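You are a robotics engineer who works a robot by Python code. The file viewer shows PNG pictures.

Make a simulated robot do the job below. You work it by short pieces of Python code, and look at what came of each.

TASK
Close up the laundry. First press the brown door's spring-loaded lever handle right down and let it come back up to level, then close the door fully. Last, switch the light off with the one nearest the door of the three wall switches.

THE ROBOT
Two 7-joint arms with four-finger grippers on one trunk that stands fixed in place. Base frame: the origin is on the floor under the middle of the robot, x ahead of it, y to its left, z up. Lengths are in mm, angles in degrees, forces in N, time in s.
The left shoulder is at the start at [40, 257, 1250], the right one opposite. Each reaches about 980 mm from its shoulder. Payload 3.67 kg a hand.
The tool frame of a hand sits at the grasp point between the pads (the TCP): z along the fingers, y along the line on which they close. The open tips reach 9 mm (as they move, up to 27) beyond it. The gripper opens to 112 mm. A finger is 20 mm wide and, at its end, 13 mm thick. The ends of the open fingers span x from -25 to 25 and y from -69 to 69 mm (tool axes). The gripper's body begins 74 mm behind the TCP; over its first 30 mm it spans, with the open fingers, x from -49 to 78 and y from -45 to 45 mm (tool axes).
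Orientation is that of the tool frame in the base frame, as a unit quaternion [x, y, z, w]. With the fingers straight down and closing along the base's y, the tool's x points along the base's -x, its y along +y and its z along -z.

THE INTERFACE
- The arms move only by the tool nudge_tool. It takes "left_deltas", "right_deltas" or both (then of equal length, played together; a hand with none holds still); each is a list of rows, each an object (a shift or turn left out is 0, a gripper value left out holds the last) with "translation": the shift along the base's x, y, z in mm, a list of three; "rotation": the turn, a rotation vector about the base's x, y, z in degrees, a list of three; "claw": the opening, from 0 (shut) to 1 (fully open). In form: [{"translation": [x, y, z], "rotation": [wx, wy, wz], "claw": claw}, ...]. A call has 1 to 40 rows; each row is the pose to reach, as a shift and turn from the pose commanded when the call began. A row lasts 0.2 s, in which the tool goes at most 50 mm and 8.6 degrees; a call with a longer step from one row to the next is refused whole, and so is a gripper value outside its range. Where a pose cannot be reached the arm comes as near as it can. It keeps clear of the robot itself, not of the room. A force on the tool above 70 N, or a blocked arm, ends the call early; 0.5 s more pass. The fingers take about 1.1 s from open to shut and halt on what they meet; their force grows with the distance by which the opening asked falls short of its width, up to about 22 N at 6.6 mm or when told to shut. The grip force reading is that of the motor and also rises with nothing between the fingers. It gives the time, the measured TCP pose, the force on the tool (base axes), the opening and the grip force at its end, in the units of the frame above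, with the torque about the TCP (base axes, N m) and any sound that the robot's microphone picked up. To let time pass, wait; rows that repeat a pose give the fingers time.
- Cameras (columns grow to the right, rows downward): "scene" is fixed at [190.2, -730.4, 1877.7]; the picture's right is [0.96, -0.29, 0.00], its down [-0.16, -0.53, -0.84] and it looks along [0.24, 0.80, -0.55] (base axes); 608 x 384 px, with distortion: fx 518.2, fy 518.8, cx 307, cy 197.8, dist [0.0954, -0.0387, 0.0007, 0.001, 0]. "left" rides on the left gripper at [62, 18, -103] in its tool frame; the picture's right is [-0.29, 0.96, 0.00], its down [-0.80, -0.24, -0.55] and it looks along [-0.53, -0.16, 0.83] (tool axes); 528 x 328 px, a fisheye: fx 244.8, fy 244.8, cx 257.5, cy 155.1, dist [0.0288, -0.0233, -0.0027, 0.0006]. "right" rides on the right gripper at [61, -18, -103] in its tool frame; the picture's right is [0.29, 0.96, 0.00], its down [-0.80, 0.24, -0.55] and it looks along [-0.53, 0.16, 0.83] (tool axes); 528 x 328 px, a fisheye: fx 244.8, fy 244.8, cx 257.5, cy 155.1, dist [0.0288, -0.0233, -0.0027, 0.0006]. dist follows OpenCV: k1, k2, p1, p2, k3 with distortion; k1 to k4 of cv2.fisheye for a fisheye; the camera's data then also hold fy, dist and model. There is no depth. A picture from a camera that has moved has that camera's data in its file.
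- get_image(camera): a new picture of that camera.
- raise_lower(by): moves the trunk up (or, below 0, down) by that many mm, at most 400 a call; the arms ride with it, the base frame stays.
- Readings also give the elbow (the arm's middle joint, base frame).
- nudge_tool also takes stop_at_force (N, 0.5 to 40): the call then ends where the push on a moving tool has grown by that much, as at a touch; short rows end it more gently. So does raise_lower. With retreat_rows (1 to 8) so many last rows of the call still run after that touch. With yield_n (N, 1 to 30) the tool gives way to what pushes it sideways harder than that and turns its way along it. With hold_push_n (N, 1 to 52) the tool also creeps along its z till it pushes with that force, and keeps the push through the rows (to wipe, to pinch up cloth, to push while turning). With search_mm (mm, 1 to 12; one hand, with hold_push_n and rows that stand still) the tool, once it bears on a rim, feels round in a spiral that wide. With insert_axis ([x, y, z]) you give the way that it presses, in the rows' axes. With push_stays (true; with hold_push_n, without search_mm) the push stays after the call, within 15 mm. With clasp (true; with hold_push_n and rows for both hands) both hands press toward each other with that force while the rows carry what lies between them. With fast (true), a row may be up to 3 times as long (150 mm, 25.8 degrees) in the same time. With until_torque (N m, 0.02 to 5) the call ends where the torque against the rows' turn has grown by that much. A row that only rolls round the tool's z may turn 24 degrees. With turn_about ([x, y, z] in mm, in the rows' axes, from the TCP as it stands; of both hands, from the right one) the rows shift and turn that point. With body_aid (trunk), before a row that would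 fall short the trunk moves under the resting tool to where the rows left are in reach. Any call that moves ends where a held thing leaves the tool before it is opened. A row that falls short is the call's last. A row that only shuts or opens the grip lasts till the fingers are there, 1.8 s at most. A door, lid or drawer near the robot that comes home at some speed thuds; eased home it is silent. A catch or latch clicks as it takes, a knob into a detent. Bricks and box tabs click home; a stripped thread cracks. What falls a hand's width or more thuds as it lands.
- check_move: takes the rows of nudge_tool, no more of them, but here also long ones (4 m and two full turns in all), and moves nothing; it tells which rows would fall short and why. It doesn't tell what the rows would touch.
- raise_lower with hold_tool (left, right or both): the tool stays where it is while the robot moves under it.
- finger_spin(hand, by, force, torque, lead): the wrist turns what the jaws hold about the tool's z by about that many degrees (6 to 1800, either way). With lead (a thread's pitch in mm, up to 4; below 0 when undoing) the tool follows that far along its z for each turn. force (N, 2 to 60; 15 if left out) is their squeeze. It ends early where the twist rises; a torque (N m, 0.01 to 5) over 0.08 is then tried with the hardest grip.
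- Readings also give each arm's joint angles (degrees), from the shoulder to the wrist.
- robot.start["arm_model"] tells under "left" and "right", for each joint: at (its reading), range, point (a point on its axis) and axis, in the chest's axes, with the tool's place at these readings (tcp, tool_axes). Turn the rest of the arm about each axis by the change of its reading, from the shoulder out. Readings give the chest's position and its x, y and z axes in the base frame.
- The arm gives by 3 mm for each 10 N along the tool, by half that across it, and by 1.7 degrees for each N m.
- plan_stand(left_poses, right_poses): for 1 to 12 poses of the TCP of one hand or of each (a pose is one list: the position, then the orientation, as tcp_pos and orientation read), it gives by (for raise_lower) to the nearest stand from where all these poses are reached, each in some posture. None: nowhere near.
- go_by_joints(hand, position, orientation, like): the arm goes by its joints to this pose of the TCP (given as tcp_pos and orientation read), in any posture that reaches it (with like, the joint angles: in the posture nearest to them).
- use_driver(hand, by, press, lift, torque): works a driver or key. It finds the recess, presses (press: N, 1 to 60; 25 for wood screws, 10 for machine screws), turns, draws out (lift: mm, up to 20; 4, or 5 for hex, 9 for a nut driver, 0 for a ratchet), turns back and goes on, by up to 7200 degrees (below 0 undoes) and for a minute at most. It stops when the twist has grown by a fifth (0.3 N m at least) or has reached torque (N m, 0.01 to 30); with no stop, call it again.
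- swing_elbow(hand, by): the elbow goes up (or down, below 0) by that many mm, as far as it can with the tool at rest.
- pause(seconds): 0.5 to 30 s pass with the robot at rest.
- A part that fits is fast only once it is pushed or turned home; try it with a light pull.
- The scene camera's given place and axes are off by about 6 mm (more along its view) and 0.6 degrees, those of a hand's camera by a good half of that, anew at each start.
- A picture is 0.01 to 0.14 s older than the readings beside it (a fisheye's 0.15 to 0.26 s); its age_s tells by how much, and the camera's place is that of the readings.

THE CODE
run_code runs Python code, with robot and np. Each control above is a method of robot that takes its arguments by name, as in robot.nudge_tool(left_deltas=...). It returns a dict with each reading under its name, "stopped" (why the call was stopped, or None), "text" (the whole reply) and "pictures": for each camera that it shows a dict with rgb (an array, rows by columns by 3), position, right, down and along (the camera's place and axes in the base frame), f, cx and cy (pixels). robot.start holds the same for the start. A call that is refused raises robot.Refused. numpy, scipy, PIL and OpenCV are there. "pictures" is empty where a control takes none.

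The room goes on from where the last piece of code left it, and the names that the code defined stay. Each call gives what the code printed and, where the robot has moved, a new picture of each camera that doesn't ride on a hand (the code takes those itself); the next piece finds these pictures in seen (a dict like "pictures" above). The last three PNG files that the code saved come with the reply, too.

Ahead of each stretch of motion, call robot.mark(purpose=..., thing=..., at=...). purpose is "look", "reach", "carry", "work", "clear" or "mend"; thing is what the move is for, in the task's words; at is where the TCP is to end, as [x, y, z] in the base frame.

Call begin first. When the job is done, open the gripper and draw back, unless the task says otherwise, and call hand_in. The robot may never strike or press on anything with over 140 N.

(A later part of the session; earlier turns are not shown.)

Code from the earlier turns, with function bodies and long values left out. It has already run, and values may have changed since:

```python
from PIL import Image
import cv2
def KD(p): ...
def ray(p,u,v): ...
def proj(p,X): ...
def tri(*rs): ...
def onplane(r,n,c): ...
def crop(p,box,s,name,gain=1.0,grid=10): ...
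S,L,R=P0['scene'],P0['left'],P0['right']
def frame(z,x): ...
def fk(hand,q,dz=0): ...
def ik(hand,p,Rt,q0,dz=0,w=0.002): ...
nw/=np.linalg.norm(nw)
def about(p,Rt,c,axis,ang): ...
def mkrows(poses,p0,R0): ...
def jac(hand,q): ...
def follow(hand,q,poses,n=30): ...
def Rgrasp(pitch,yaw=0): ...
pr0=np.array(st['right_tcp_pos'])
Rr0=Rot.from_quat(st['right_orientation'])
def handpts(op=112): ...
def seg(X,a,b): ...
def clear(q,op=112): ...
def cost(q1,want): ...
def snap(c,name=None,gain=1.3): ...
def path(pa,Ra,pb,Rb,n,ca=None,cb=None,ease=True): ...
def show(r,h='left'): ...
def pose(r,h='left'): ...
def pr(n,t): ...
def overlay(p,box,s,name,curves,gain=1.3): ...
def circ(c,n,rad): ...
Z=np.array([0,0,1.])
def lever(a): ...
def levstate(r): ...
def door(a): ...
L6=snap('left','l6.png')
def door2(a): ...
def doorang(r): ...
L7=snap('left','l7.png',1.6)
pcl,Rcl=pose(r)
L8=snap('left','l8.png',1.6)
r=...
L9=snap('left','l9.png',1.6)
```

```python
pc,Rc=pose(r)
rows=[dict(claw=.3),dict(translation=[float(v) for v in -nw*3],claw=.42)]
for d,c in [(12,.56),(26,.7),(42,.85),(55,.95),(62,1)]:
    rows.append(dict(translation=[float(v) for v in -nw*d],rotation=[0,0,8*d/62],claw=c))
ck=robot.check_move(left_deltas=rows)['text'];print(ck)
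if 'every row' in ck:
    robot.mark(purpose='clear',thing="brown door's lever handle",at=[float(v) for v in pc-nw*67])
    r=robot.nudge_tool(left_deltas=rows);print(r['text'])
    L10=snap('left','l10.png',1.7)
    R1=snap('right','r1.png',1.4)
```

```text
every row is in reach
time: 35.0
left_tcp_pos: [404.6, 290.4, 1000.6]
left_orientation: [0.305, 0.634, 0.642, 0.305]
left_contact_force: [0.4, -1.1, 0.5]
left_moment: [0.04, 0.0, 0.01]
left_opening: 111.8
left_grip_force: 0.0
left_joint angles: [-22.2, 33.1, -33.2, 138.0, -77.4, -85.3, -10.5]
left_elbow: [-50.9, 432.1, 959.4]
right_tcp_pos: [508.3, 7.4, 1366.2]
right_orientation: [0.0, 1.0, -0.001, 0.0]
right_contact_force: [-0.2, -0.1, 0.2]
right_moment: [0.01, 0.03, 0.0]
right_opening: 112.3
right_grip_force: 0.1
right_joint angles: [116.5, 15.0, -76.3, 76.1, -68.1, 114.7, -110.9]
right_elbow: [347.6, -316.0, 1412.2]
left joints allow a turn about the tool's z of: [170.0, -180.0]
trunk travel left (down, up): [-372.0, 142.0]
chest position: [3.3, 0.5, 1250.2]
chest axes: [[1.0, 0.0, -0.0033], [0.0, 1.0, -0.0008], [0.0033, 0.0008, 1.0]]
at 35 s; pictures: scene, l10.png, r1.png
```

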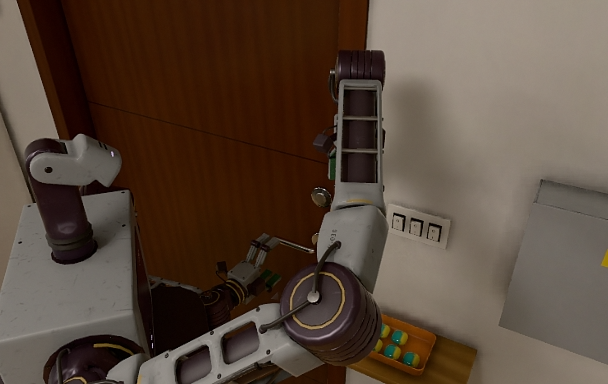

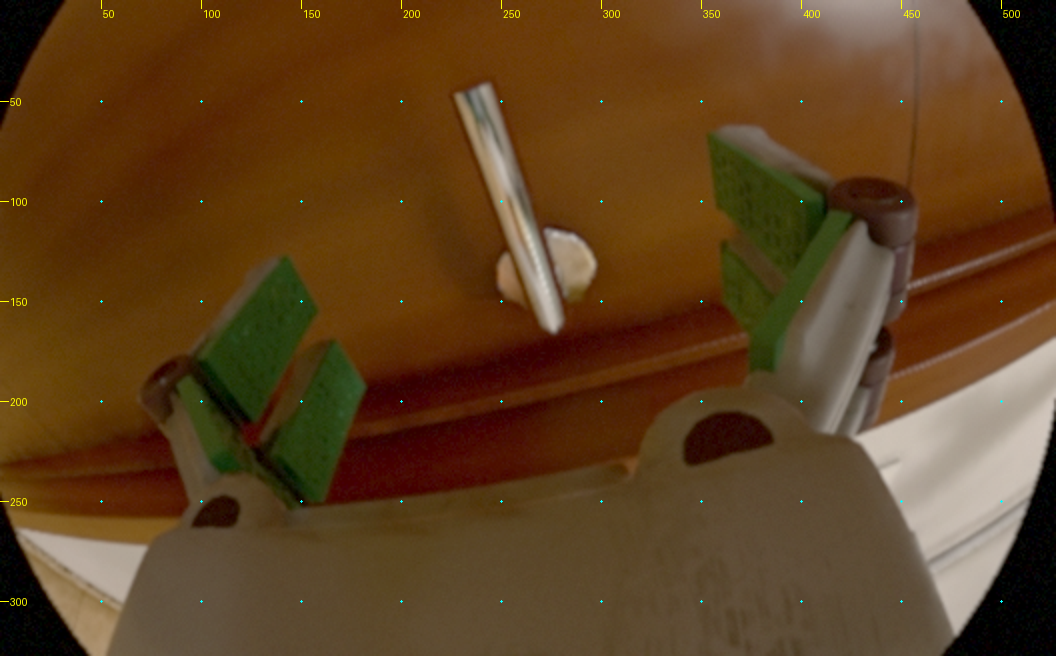

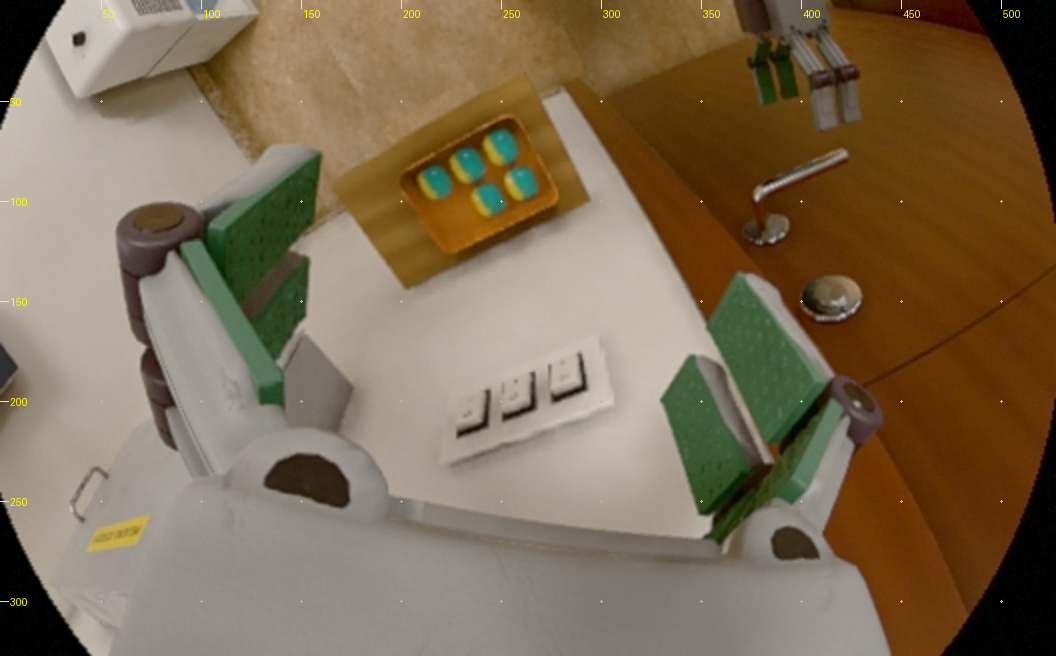

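```python
Sbefore=seen['scene']
nw=np.array([0.71,0.704,0]);nw/=np.linalg.norm(nw);tw=np.array([-nw[1],nw[0],0])
Rs=frame(nw-Z*np.tan(np.radians(15))+tw*np.tan(np.radians(7)),tw);zs=Rs.as_matrix()[:,2]
print(Rs.as_matrix())
cpt=np.array([-17,11,26.])
sw=np.array([641,81,1228.])
tgt=sw-Rs.apply(cpt);pres=tgt-nw*75+Z*15
prc,Rrc=pose(r,'right')
ps=path(prc,Rrc,pres,Rs,13,1,.55)
rows=mkrows(ps,prc,Rrc)
print(tgt,pres,[round(((p+Rr.apply(handpts(c*112)))@nw).max()) for p,Rr,c in ps])
ck=robot.check_move(right_deltas=rows+mkrows([(tgt+nw*10,Rs)],prc,Rrc))['text'];print(ck)
if 'every row' in ck:
    robot.mark(purpose='reach',thing="wall switch nearest the door",at=[float(v) for v in pres])
    r=robot.nudge_tool(right_deltas=rows);show(r,'right')
    R2=snap('right','r2.png',1.2)
```

```text
[[-0.78  0.18  0.6 ]
 [ 0.63  0.18  0.76]
 [ 0.03  0.97 -0.26]]
[ 610.17   69.89 1224.58] [ 556.91   17.08 1239.58] [440, 440, 440, 447, 449, 451, 451, 451, 450, 449, 448, 446, 446]
every row is in reach
t 38.8 stopped None
  tcp_pos [555.4, 17.7, 1240.7]
  orientation [0.27, 0.745, 0.578, 0.193]
  contact_force [-0.4, -0.5, -0.4]
  moment [0.03, 0.02, -0.01]
  opening 63.4
  grip_force 0.0
  joint angles [85.9, 53.5, -78.1, 126.8, -129.8, 31.5, -44.3]
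  elbow [275.4, -520.4, 1240.7]
{"right joints allow a turn about the tool's z of": [270.0, -180.0], 'trunk travel left (down, up)': [-372.0, 142.0], 'chest position': [4.3, 1.1, 1249.4]}
at 39 s; pictures: scene, r2.png
```

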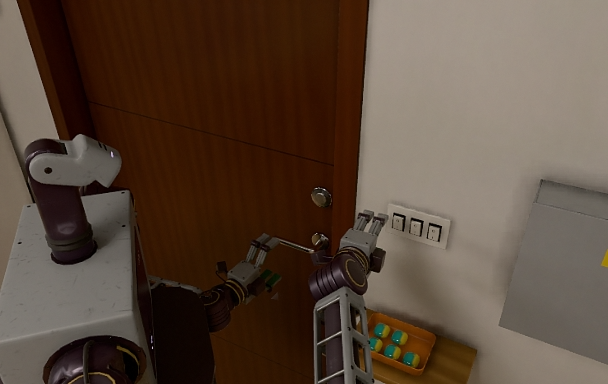

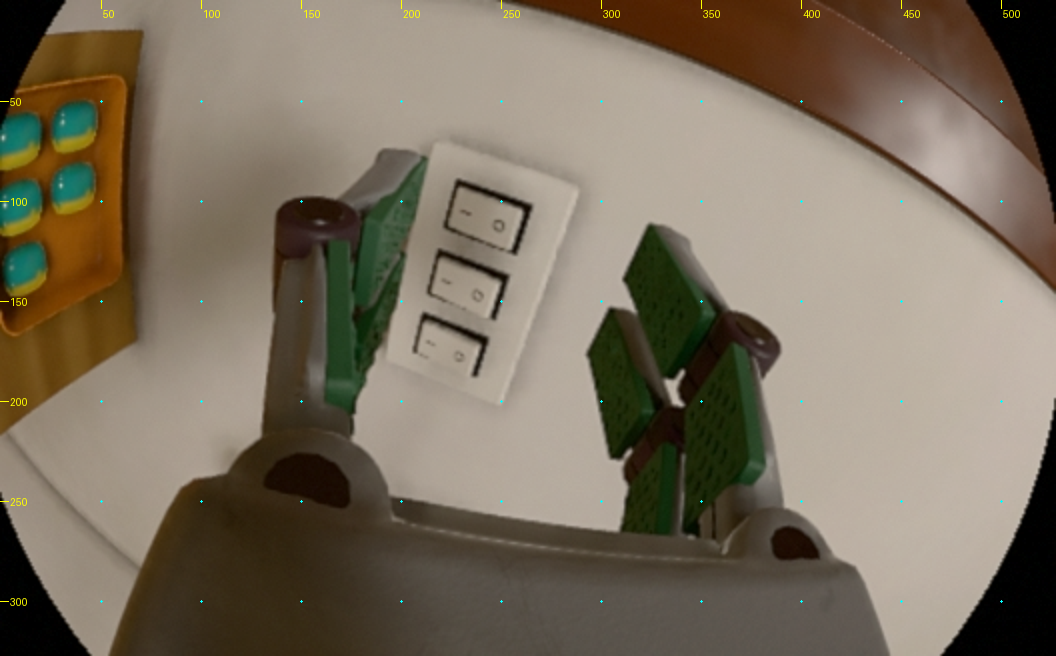

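```python
S4=seen['scene']
crop(R2,(200,65,300,175),9,'a.png',1.0)
def pr(n,t): print(n,t[0],t[1],'nw',round(t[0]@nw,1),'tw',round(t[0]@tw,1))
for n,a,b,s in [('plate TL',(305.5,200.5),(289,93),(388.5,203)),('plate TR',(220,230),(250,201.5),(450,220)),('plate BL',(297,166.5),(217,70),None),('sw1 TL',(292.5,193.5),(265,101.5),(393,212.5)),('sw1 TR',(275,200.5),(257.5,126.5),(405,215.5)),('sw1 BL',(290,175),(228,88.5),(391.5,227.5)),('O',(280.5,187.5),(248.5,111.7),(397,220)),('I',(280.7,180),(232.5,106),None)]:
    pr(n,tri(ray(R,*a),ray(R2,*b)))
    if s: pr('   +S',tri(ray(R,*a),ray(R2,*b),ray(S4,*s)))
prc,Rrc=pose(r,'right')
h=r['right_opening']/2
cur=[prc+Rrc.apply(np.array([[x0,sy*h,z0],[x1,sy*h,z0],[x1,sy*h,z1],[x0,sy*h,z1],[x0,sy*h,z0]])) for sy in(-1,1) for x0,x1 in((5,25),(-25,-5)) for z0,z1 in[(-14,22)]]
overlay(R2,(140,60,400,260),4,'b.png',cur,1.2)
```

```text
plate TL [ 643.15  115.89 1241.11] [0.3, 0.3] nw 538.3 tw -370.5
   +S [ 637.7   114.57 1243.88] [2.8, 3.1, 4.3] nw 533.5 tw -367.6
plate TR [ 737.22   18.8  1240.73] [0.8, 0.8] nw 536.7 tw -505.7
   +S [ 729.87   19.19 1244.2 ] [1.7, 3.9, 3.3] nw 531.8 tw -500.3
plate BL [ 644.77  115.46 1162.91] [0.8, 0.8] nw 539.1 tw -372.0
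sw1 TL [ 652.57  103.11 1221.33] [0.1, 0.1] nw 536.0 tw -386.3
   +S [ 644.71  101.17 1225.7 ] [3.5, 4.2, 5.1] nw 529.0 tw -382.1
sw1 TR [ 671.75   83.62 1221.89] [0.3, 0.3] nw 535.9 tw -413.6
   +S [ 663.33   82.1  1226.51] [3.1, 4.4, 4.7] nw 528.8 tw -408.7
sw1 BL [ 651.67  103.26 1180.87] [0.1, 0.1] nw 535.5 tw -385.5
   +S [ 644.02  100.93 1186.13] [3.2, 3.6, 4.1] nw 528.4 tw -381.8
O [ 655.98   87.52 1209.82] [0.2, 0.2] nw 527.4 tw -399.7
   +S [ 647.69   85.82 1215.  ] [3.5, 4.4, 5.0] nw 520.4 tw -395.1
I [ 656.56   88.7  1192.19] [0.5, 0.5] nw 528.7 tw -399.3
at 39 s; pictures: a.png, b.png
```

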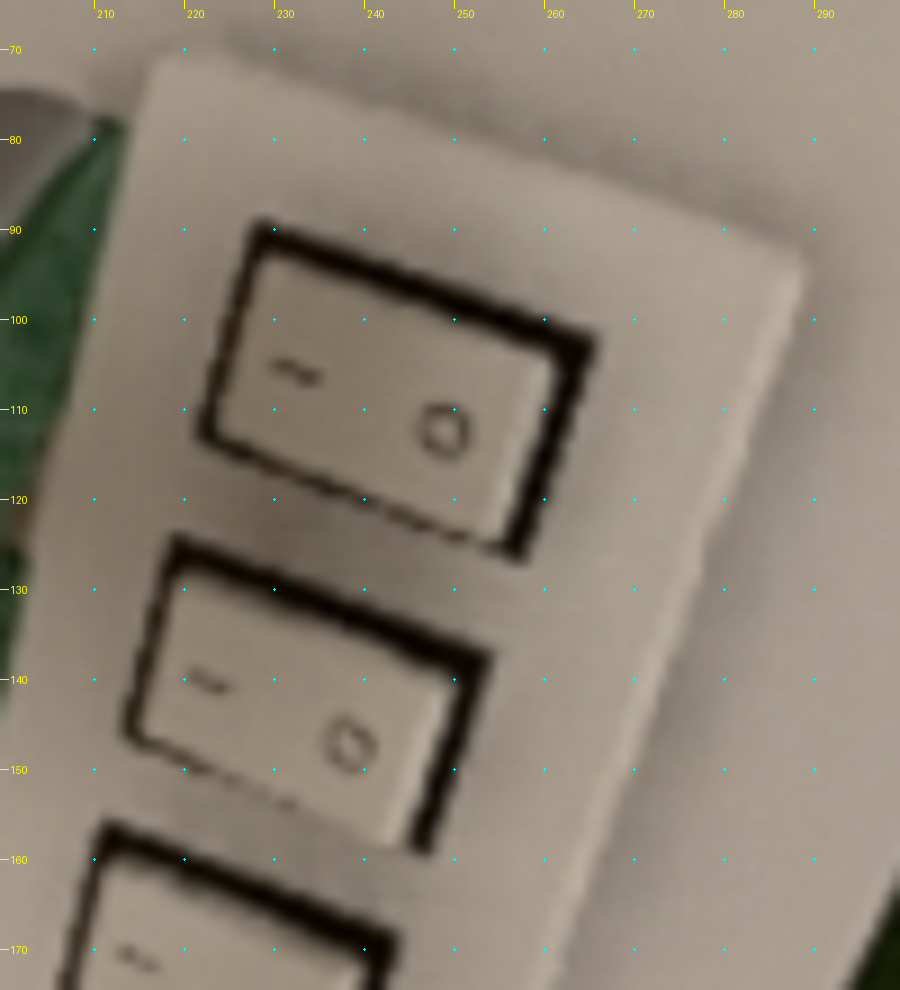

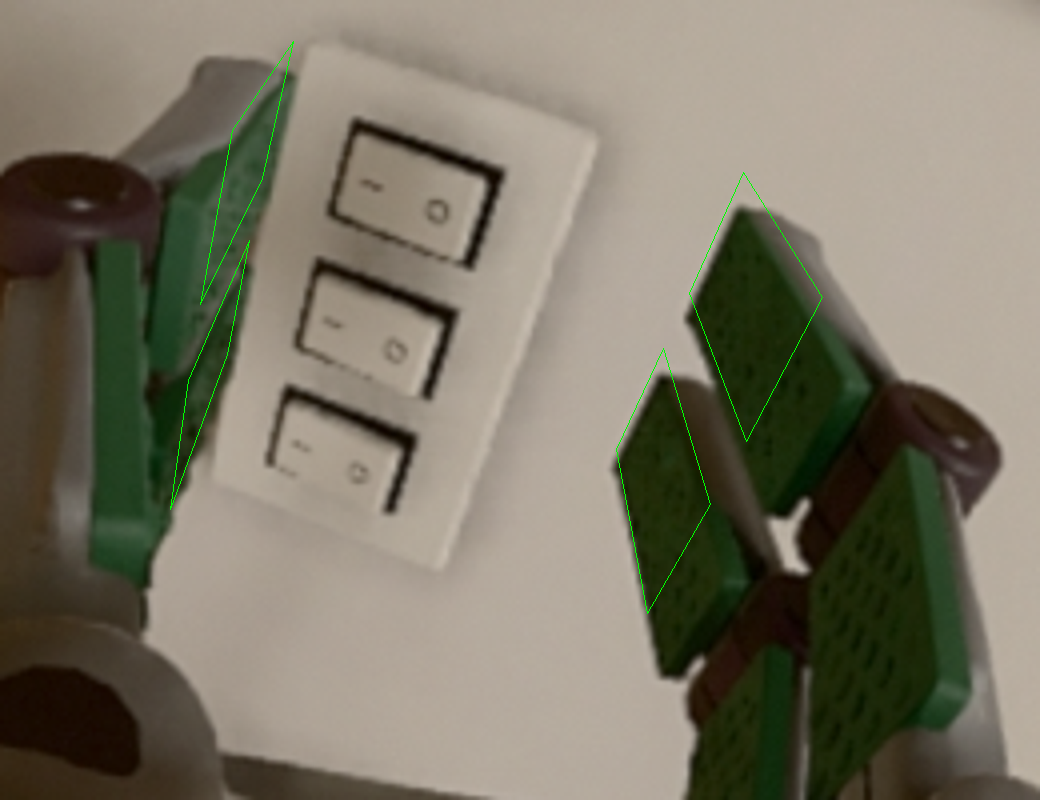

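```python
def toolray(p,pc,Rc,u,v):
    o,d=ray(p,u,v);return Rc.inv().apply(o-pc),Rc.inv().apply(d)
for dy in (0,2):
    print('dy',dy)
    for uv in [(325,111.5),(311,138.8),(305.2,153.2),(292.8,176.2),(352.8,155.8),(330,187.5),(321.2,204.5),(305,228.2)]:
        print(uv,onplane(toolray(R2,prc,Rrc,*uv),[0,1,0],h+dy))
print('open')
for uv,y in [((369,135),56),((352.5,163),56),((345,176.5),56),((329.5,199.5),56),((160.5,75),-56),((158,109),-56),((154.5,127),-56),((153,158),-56)]:
    print(uv,onplane(toolray(R,pr0,Rr0,*uv),[0,1,0],y))
```

```text
dy 0
(325, 111.5) [21.55 31.7  17.32]
(311, 138.8) [ 2.38 31.7  19.35]
(305.2, 153.2) [-7.17 31.7  18.  ]
(292.8, 176.2) [-27.05  31.7   20.03]
(352.8, 155.8) [ 22.63  31.7  -27.57]
(330, 187.5) [  3.46  31.7  -24.88]
(321.2, 204.5) [ -6.04  31.7  -26.09]
(305, 228.2) [-24.09  31.7  -25.46]
dy 2
(325, 111.5) [20.   33.7  22.13]
(311, 138.8) [ 0.06 33.7  24.24]
(305.2, 153.2) [-9.87 33.7  22.84]
(292.8, 176.2) [-30.55  33.7   24.95]
(352.8, 155.8) [ 21.13  33.7  -24.56]
(330, 187.5) [  1.18  33.7  -21.76]
(321.2, 204.5) [ -8.7   33.7  -23.02]
(305, 228.2) [-27.47  33.7  -22.35]
open
(369, 135) [22.73 56.    3.73]
(352.5, 163) [ 3.27 56.    4.15]
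(345, 176.5) [-6.46 56.    3.6 ]
(329.5, 199.5) [-26.67  56.     4.63]
(160.5, 75) [ 20.93 -56.     9.48]
(158, 109) [  0.63 -56.    12.32]
(154.5, 127) [ -9.03 -56.     9.14]
(153, 158) [-31.27 -56.    10.23]
at 39 s; pictures: none, as the robot has not moved
```

```python
sw=nw*527+tw*(-395)+Z*1214
tgt=sw-Rrc.apply([-15,12,26.]);near=tgt-nw*13
print(tgt,near)
robot.mark(purpose='reach',thing="wall switch nearest the door",at=[float(v) for v in near])
ps=path(prc,Rrc,near,Rrc,7)
ps=[(p,Rr,c) for (p,Rr,_),c in zip(ps,[.4,.22,.05,0,0,0,0])]
r=robot.nudge_tool(right_deltas=mkrows(ps,prc,Rrc));show(r,'right')
R3=snap('right','r3.png',1.2)
pn,Rn=pose(r,'right');err=near-pn;err-=nw*(err@nw);print('err',err)
if np.linalg.norm(r['right_contact_force'])<3 and np.linalg.norm(err)<4:
    robot.mark(purpose='work',thing="wall switch nearest the door",at=[float(v) for v in tgt+nw*3])
    rows=[dict(translation=[float(v) for v in nw*d+err*min(1,d/5)]) for d in [2.5,5,7.5]+list(np.arange(9,25,1.5))]
    r=robot.nudge_tool(right_deltas=rows,stop_at_force=9)
    print(r['text']);print((pose(r,'right')[0]-tgt)@nw)
    R4=snap('right','r4.png',1.2)
```

```text
[ 622.89   78.04 1209.45] [ 613.66   68.88 1209.45]
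t 40.6 stopped None
  tcp_pos [612.4, 69.0, 1209.4]
  orientation [0.271, 0.745, 0.58, 0.19]
  contact_force [1.2, -0.2, -0.1]
  moment [0.0, 0.04, 0.01]
  opening 0.0
  grip_force 17.1
  joint angles [84.3, 41.8, -81.1, 114.0, -134.6, 29.1, -44.1]
  elbow [321.7, -465.2, 1227.1]
{"right joints allow a turn about the tool's z of": [270.0, -170.0], 'trunk travel left (down, up)': [-372.0, 142.0], 'chest position': [4.6, 0.6, 1247.8]}
err [ 0.68 -0.69  0.05]
time: 43.8
left_tcp_pos: [405.2, 289.7, 1002.1]
left_orientation: [0.305, 0.633, 0.643, 0.305]
left_contact_force: [0.1, -0.1, -0.3]
left_moment: [0.0, -0.04, 0.01]
left_opening: 111.8
left_grip_force: 0.0
left_joint angles: [-21.9, 33.4, -33.3, 138.3, -77.0, -85.6, -10.8]
left_elbow: [-47.3, 434.7, 957.3]
right_tcp_pos: [626.6, 79.7, 1209.6]
right_orientation: [0.273, 0.745, 0.578, 0.192]
right_contact_force: [-2.1, -3.8, 0.2]
right_moment: [0.02, 0.0, -0.11]
right_opening: 0.0
right_grip_force: 16.7
right_joint angles: [84.3, 39.2, -81.0, 110.9, -134.4, 29.0, -44.8]
right_elbow: [333.8, -453.2, 1226.0]
right joints allow a turn about the tool's z of: [270.0, -180.0]
trunk travel left (down, up): [-370.0, 144.0]
chest position: [3.8, -0.8, 1247.1]
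chest axes: [[1.0, 0.0002, -0.0027], [-0.0002, 1.0, 0.0003], [0.0027, -0.0003, 1.0]]
heard: click
stopped in row 14 (right hand): the force on the tool changed by as much as was asked; the commanded pose now lies on the row's line, as far along as the tool got
3.8023071988470374
at 44 s; pictures: scene, r3.png, r4.png
```

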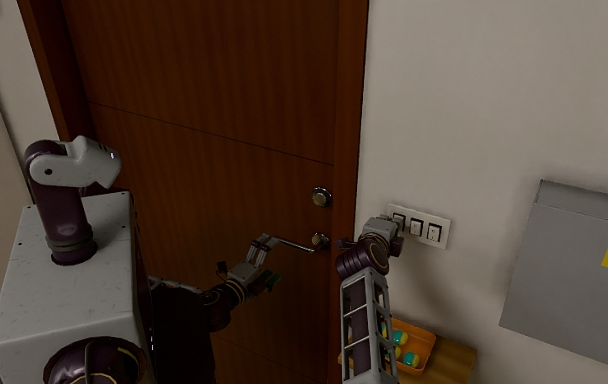

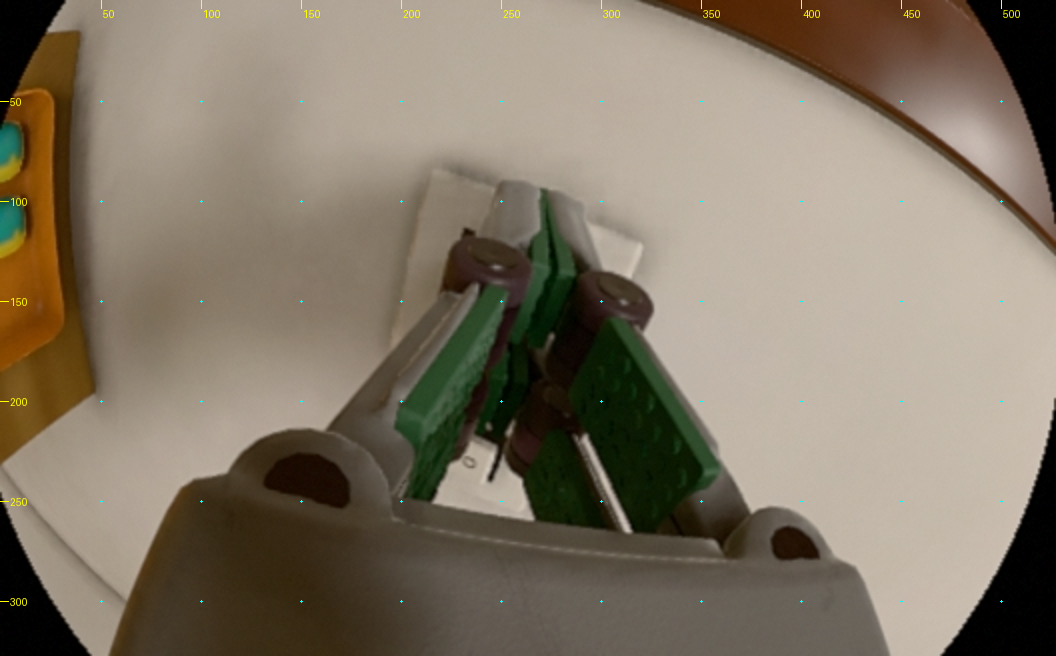

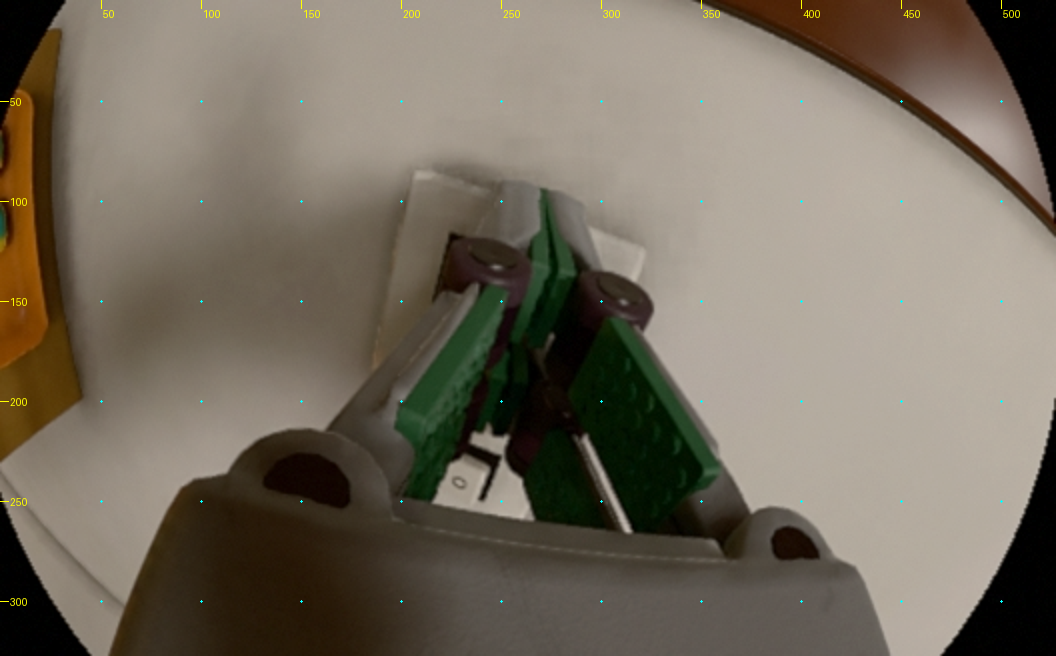

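```python
pn,Rn=pose(r,'right')
end=prc-nw*8
robot.mark(purpose='clear',thing="wall switch nearest the door",at=[float(v) for v in end])
ps=path(pn,Rn,end,Rn,7)
ps=[(p,Rr,c) for (p,Rr,_),c in zip(ps,[0,.1,.28,.46,.64,.82,1])]
r=robot.nudge_tool(right_deltas=mkrows(ps,pn,Rn));print(r['text'])
R5=snap('right');L11=snap('left','l11.png',1.9)
crop(R2,(185,60,300,210),5,'a.png',1.0,grid=0);crop(R5,(185,60,300,210),5,'b.png',1.0,grid=0)
a,b=Image.open('a.png'),Image.open('b.png');im=Image.new('RGB',(a.width*2,a.height));im.paste(a,(0,0));im.paste(b,(a.width,0))
S5=snap('scene')
crop(S4,(380,195,460,255),8,'a.png',1.2,grid=0);crop(S5,(380,195,460,255),8,'b.png',1.2,grid=0)
a,b=Image.open('a.png'),Image.open('b.png');im2=Image.new('RGB',(a.width*2,a.height));im2.paste(a,(0,0));im2.paste(b,(a.width,0))
crop(L11,(0,0,528,328),2,'l11.png',1.9,grid=0);im.save('cmp.png');im2.save('cmp2.png')
print(S4['rgb'][20:150,420:600].mean((0,1)),S5['rgb'][20:150,420:600].mean((0,1)))
for n,s in(('lock',(slice(180,212),slice(305,337))),):
    print(cv2.phaseCorrelate(Sbefore['rgb'][s].mean(2),S4['rgb'][s].mean(2)),cv2.phaseCorrelate(S4['rgb'][s].mean(2),S5['rgb'][s].mean(2)))
```

```text
time: 45.6
left_tcp_pos: [405.4, 289.5, 1001.9]
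left_orientation: [0.305, 0.633, 0.643, 0.305]
left_contact_force: [-0.2, 0.3, -0.7]
left_moment: [0.0, 0.02, 0.0]
left_opening: 111.8
left_grip_force: 0.1
left_joint angles: [-21.8, 33.4, -33.4, 138.2, -77.0, -85.5, -10.8]
left_elbow: [-47.3, 434.7, 957.3]
right_tcp_pos: [549.9, 11.8, 1239.2]
right_orientation: [0.273, 0.745, 0.578, 0.192]
right_contact_force: [0.0, -0.3, 0.3]
right_moment: [-0.01, -0.01, 0.01]
right_opening: 111.6
right_grip_force: 0.1
right_joint angles: [85.5, 54.7, -77.4, 128.1, -129.3, 31.9, -44.4]
right_elbow: [270.3, -525.8, 1237.6]
right joints allow a turn about the tool's z of: [270.0, -180.0]
trunk travel left (down, up): [-370.0, 144.0]
chest position: [3.9, -0.5, 1247.1]
chest axes: [[1.0, 0.0, -0.0029], [0.0, 1.0, 0.0001], [0.0029, -0.0001, 1.0]]
[155.46 143.65 130.56] [144.   133.96 123.02]
((-0.14252724203931422, 0.04846125609020646), 0.5510093303821076) ((0.17280004692756812, -0.06401011399720957), 0.8022394633116862)
at 46 s; pictures: scene, l11.png, cmp.png, cmp2.png
```

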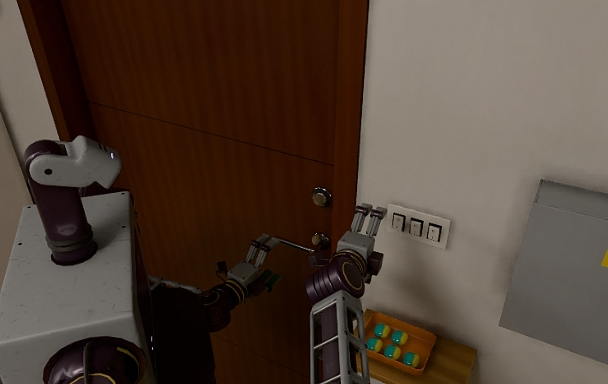

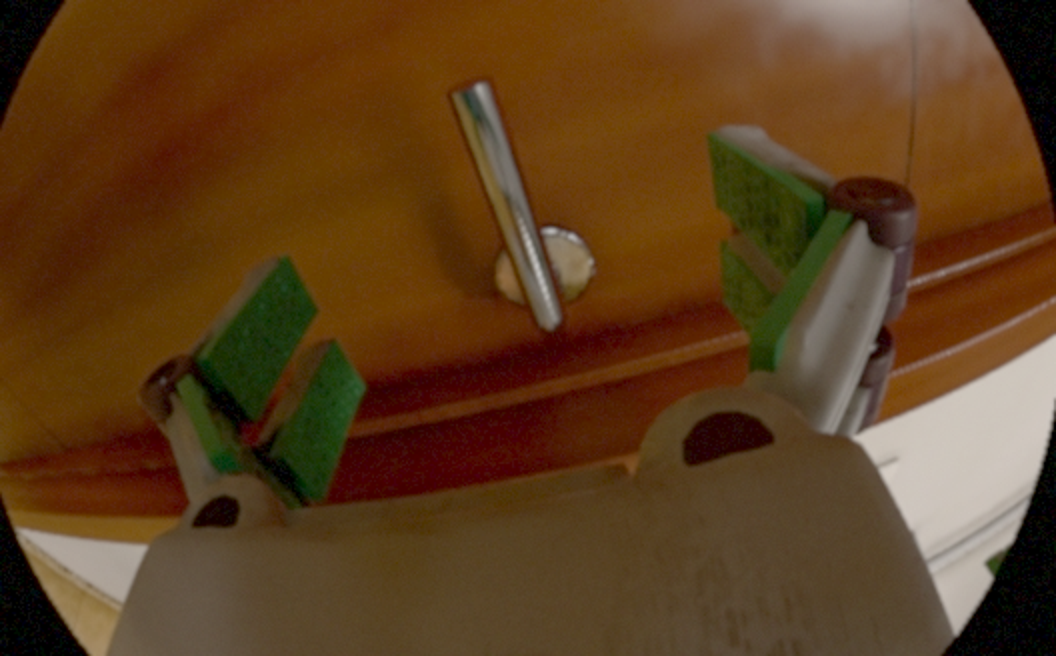

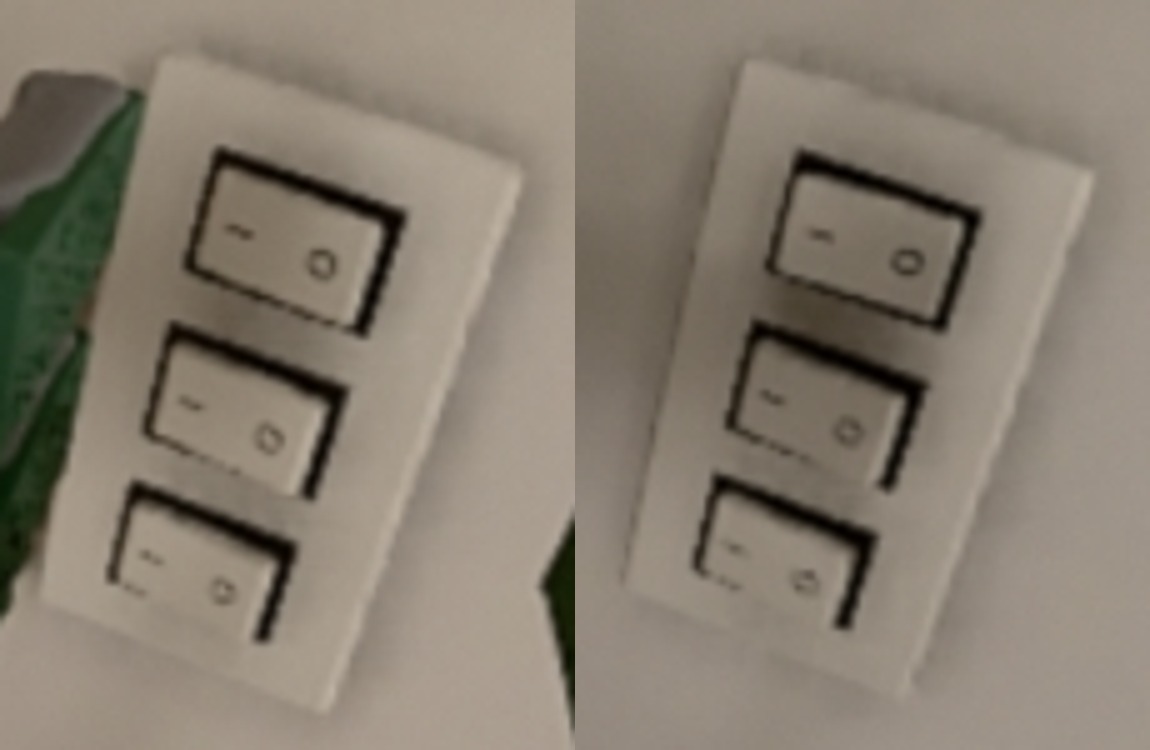

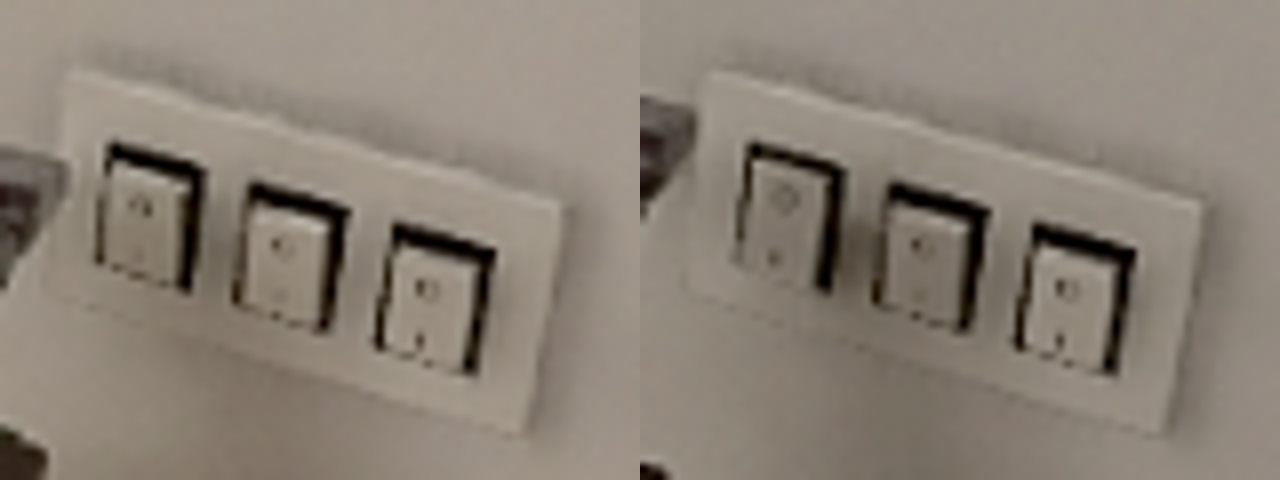

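Request:
hand_in()

```text
Handed in.
```

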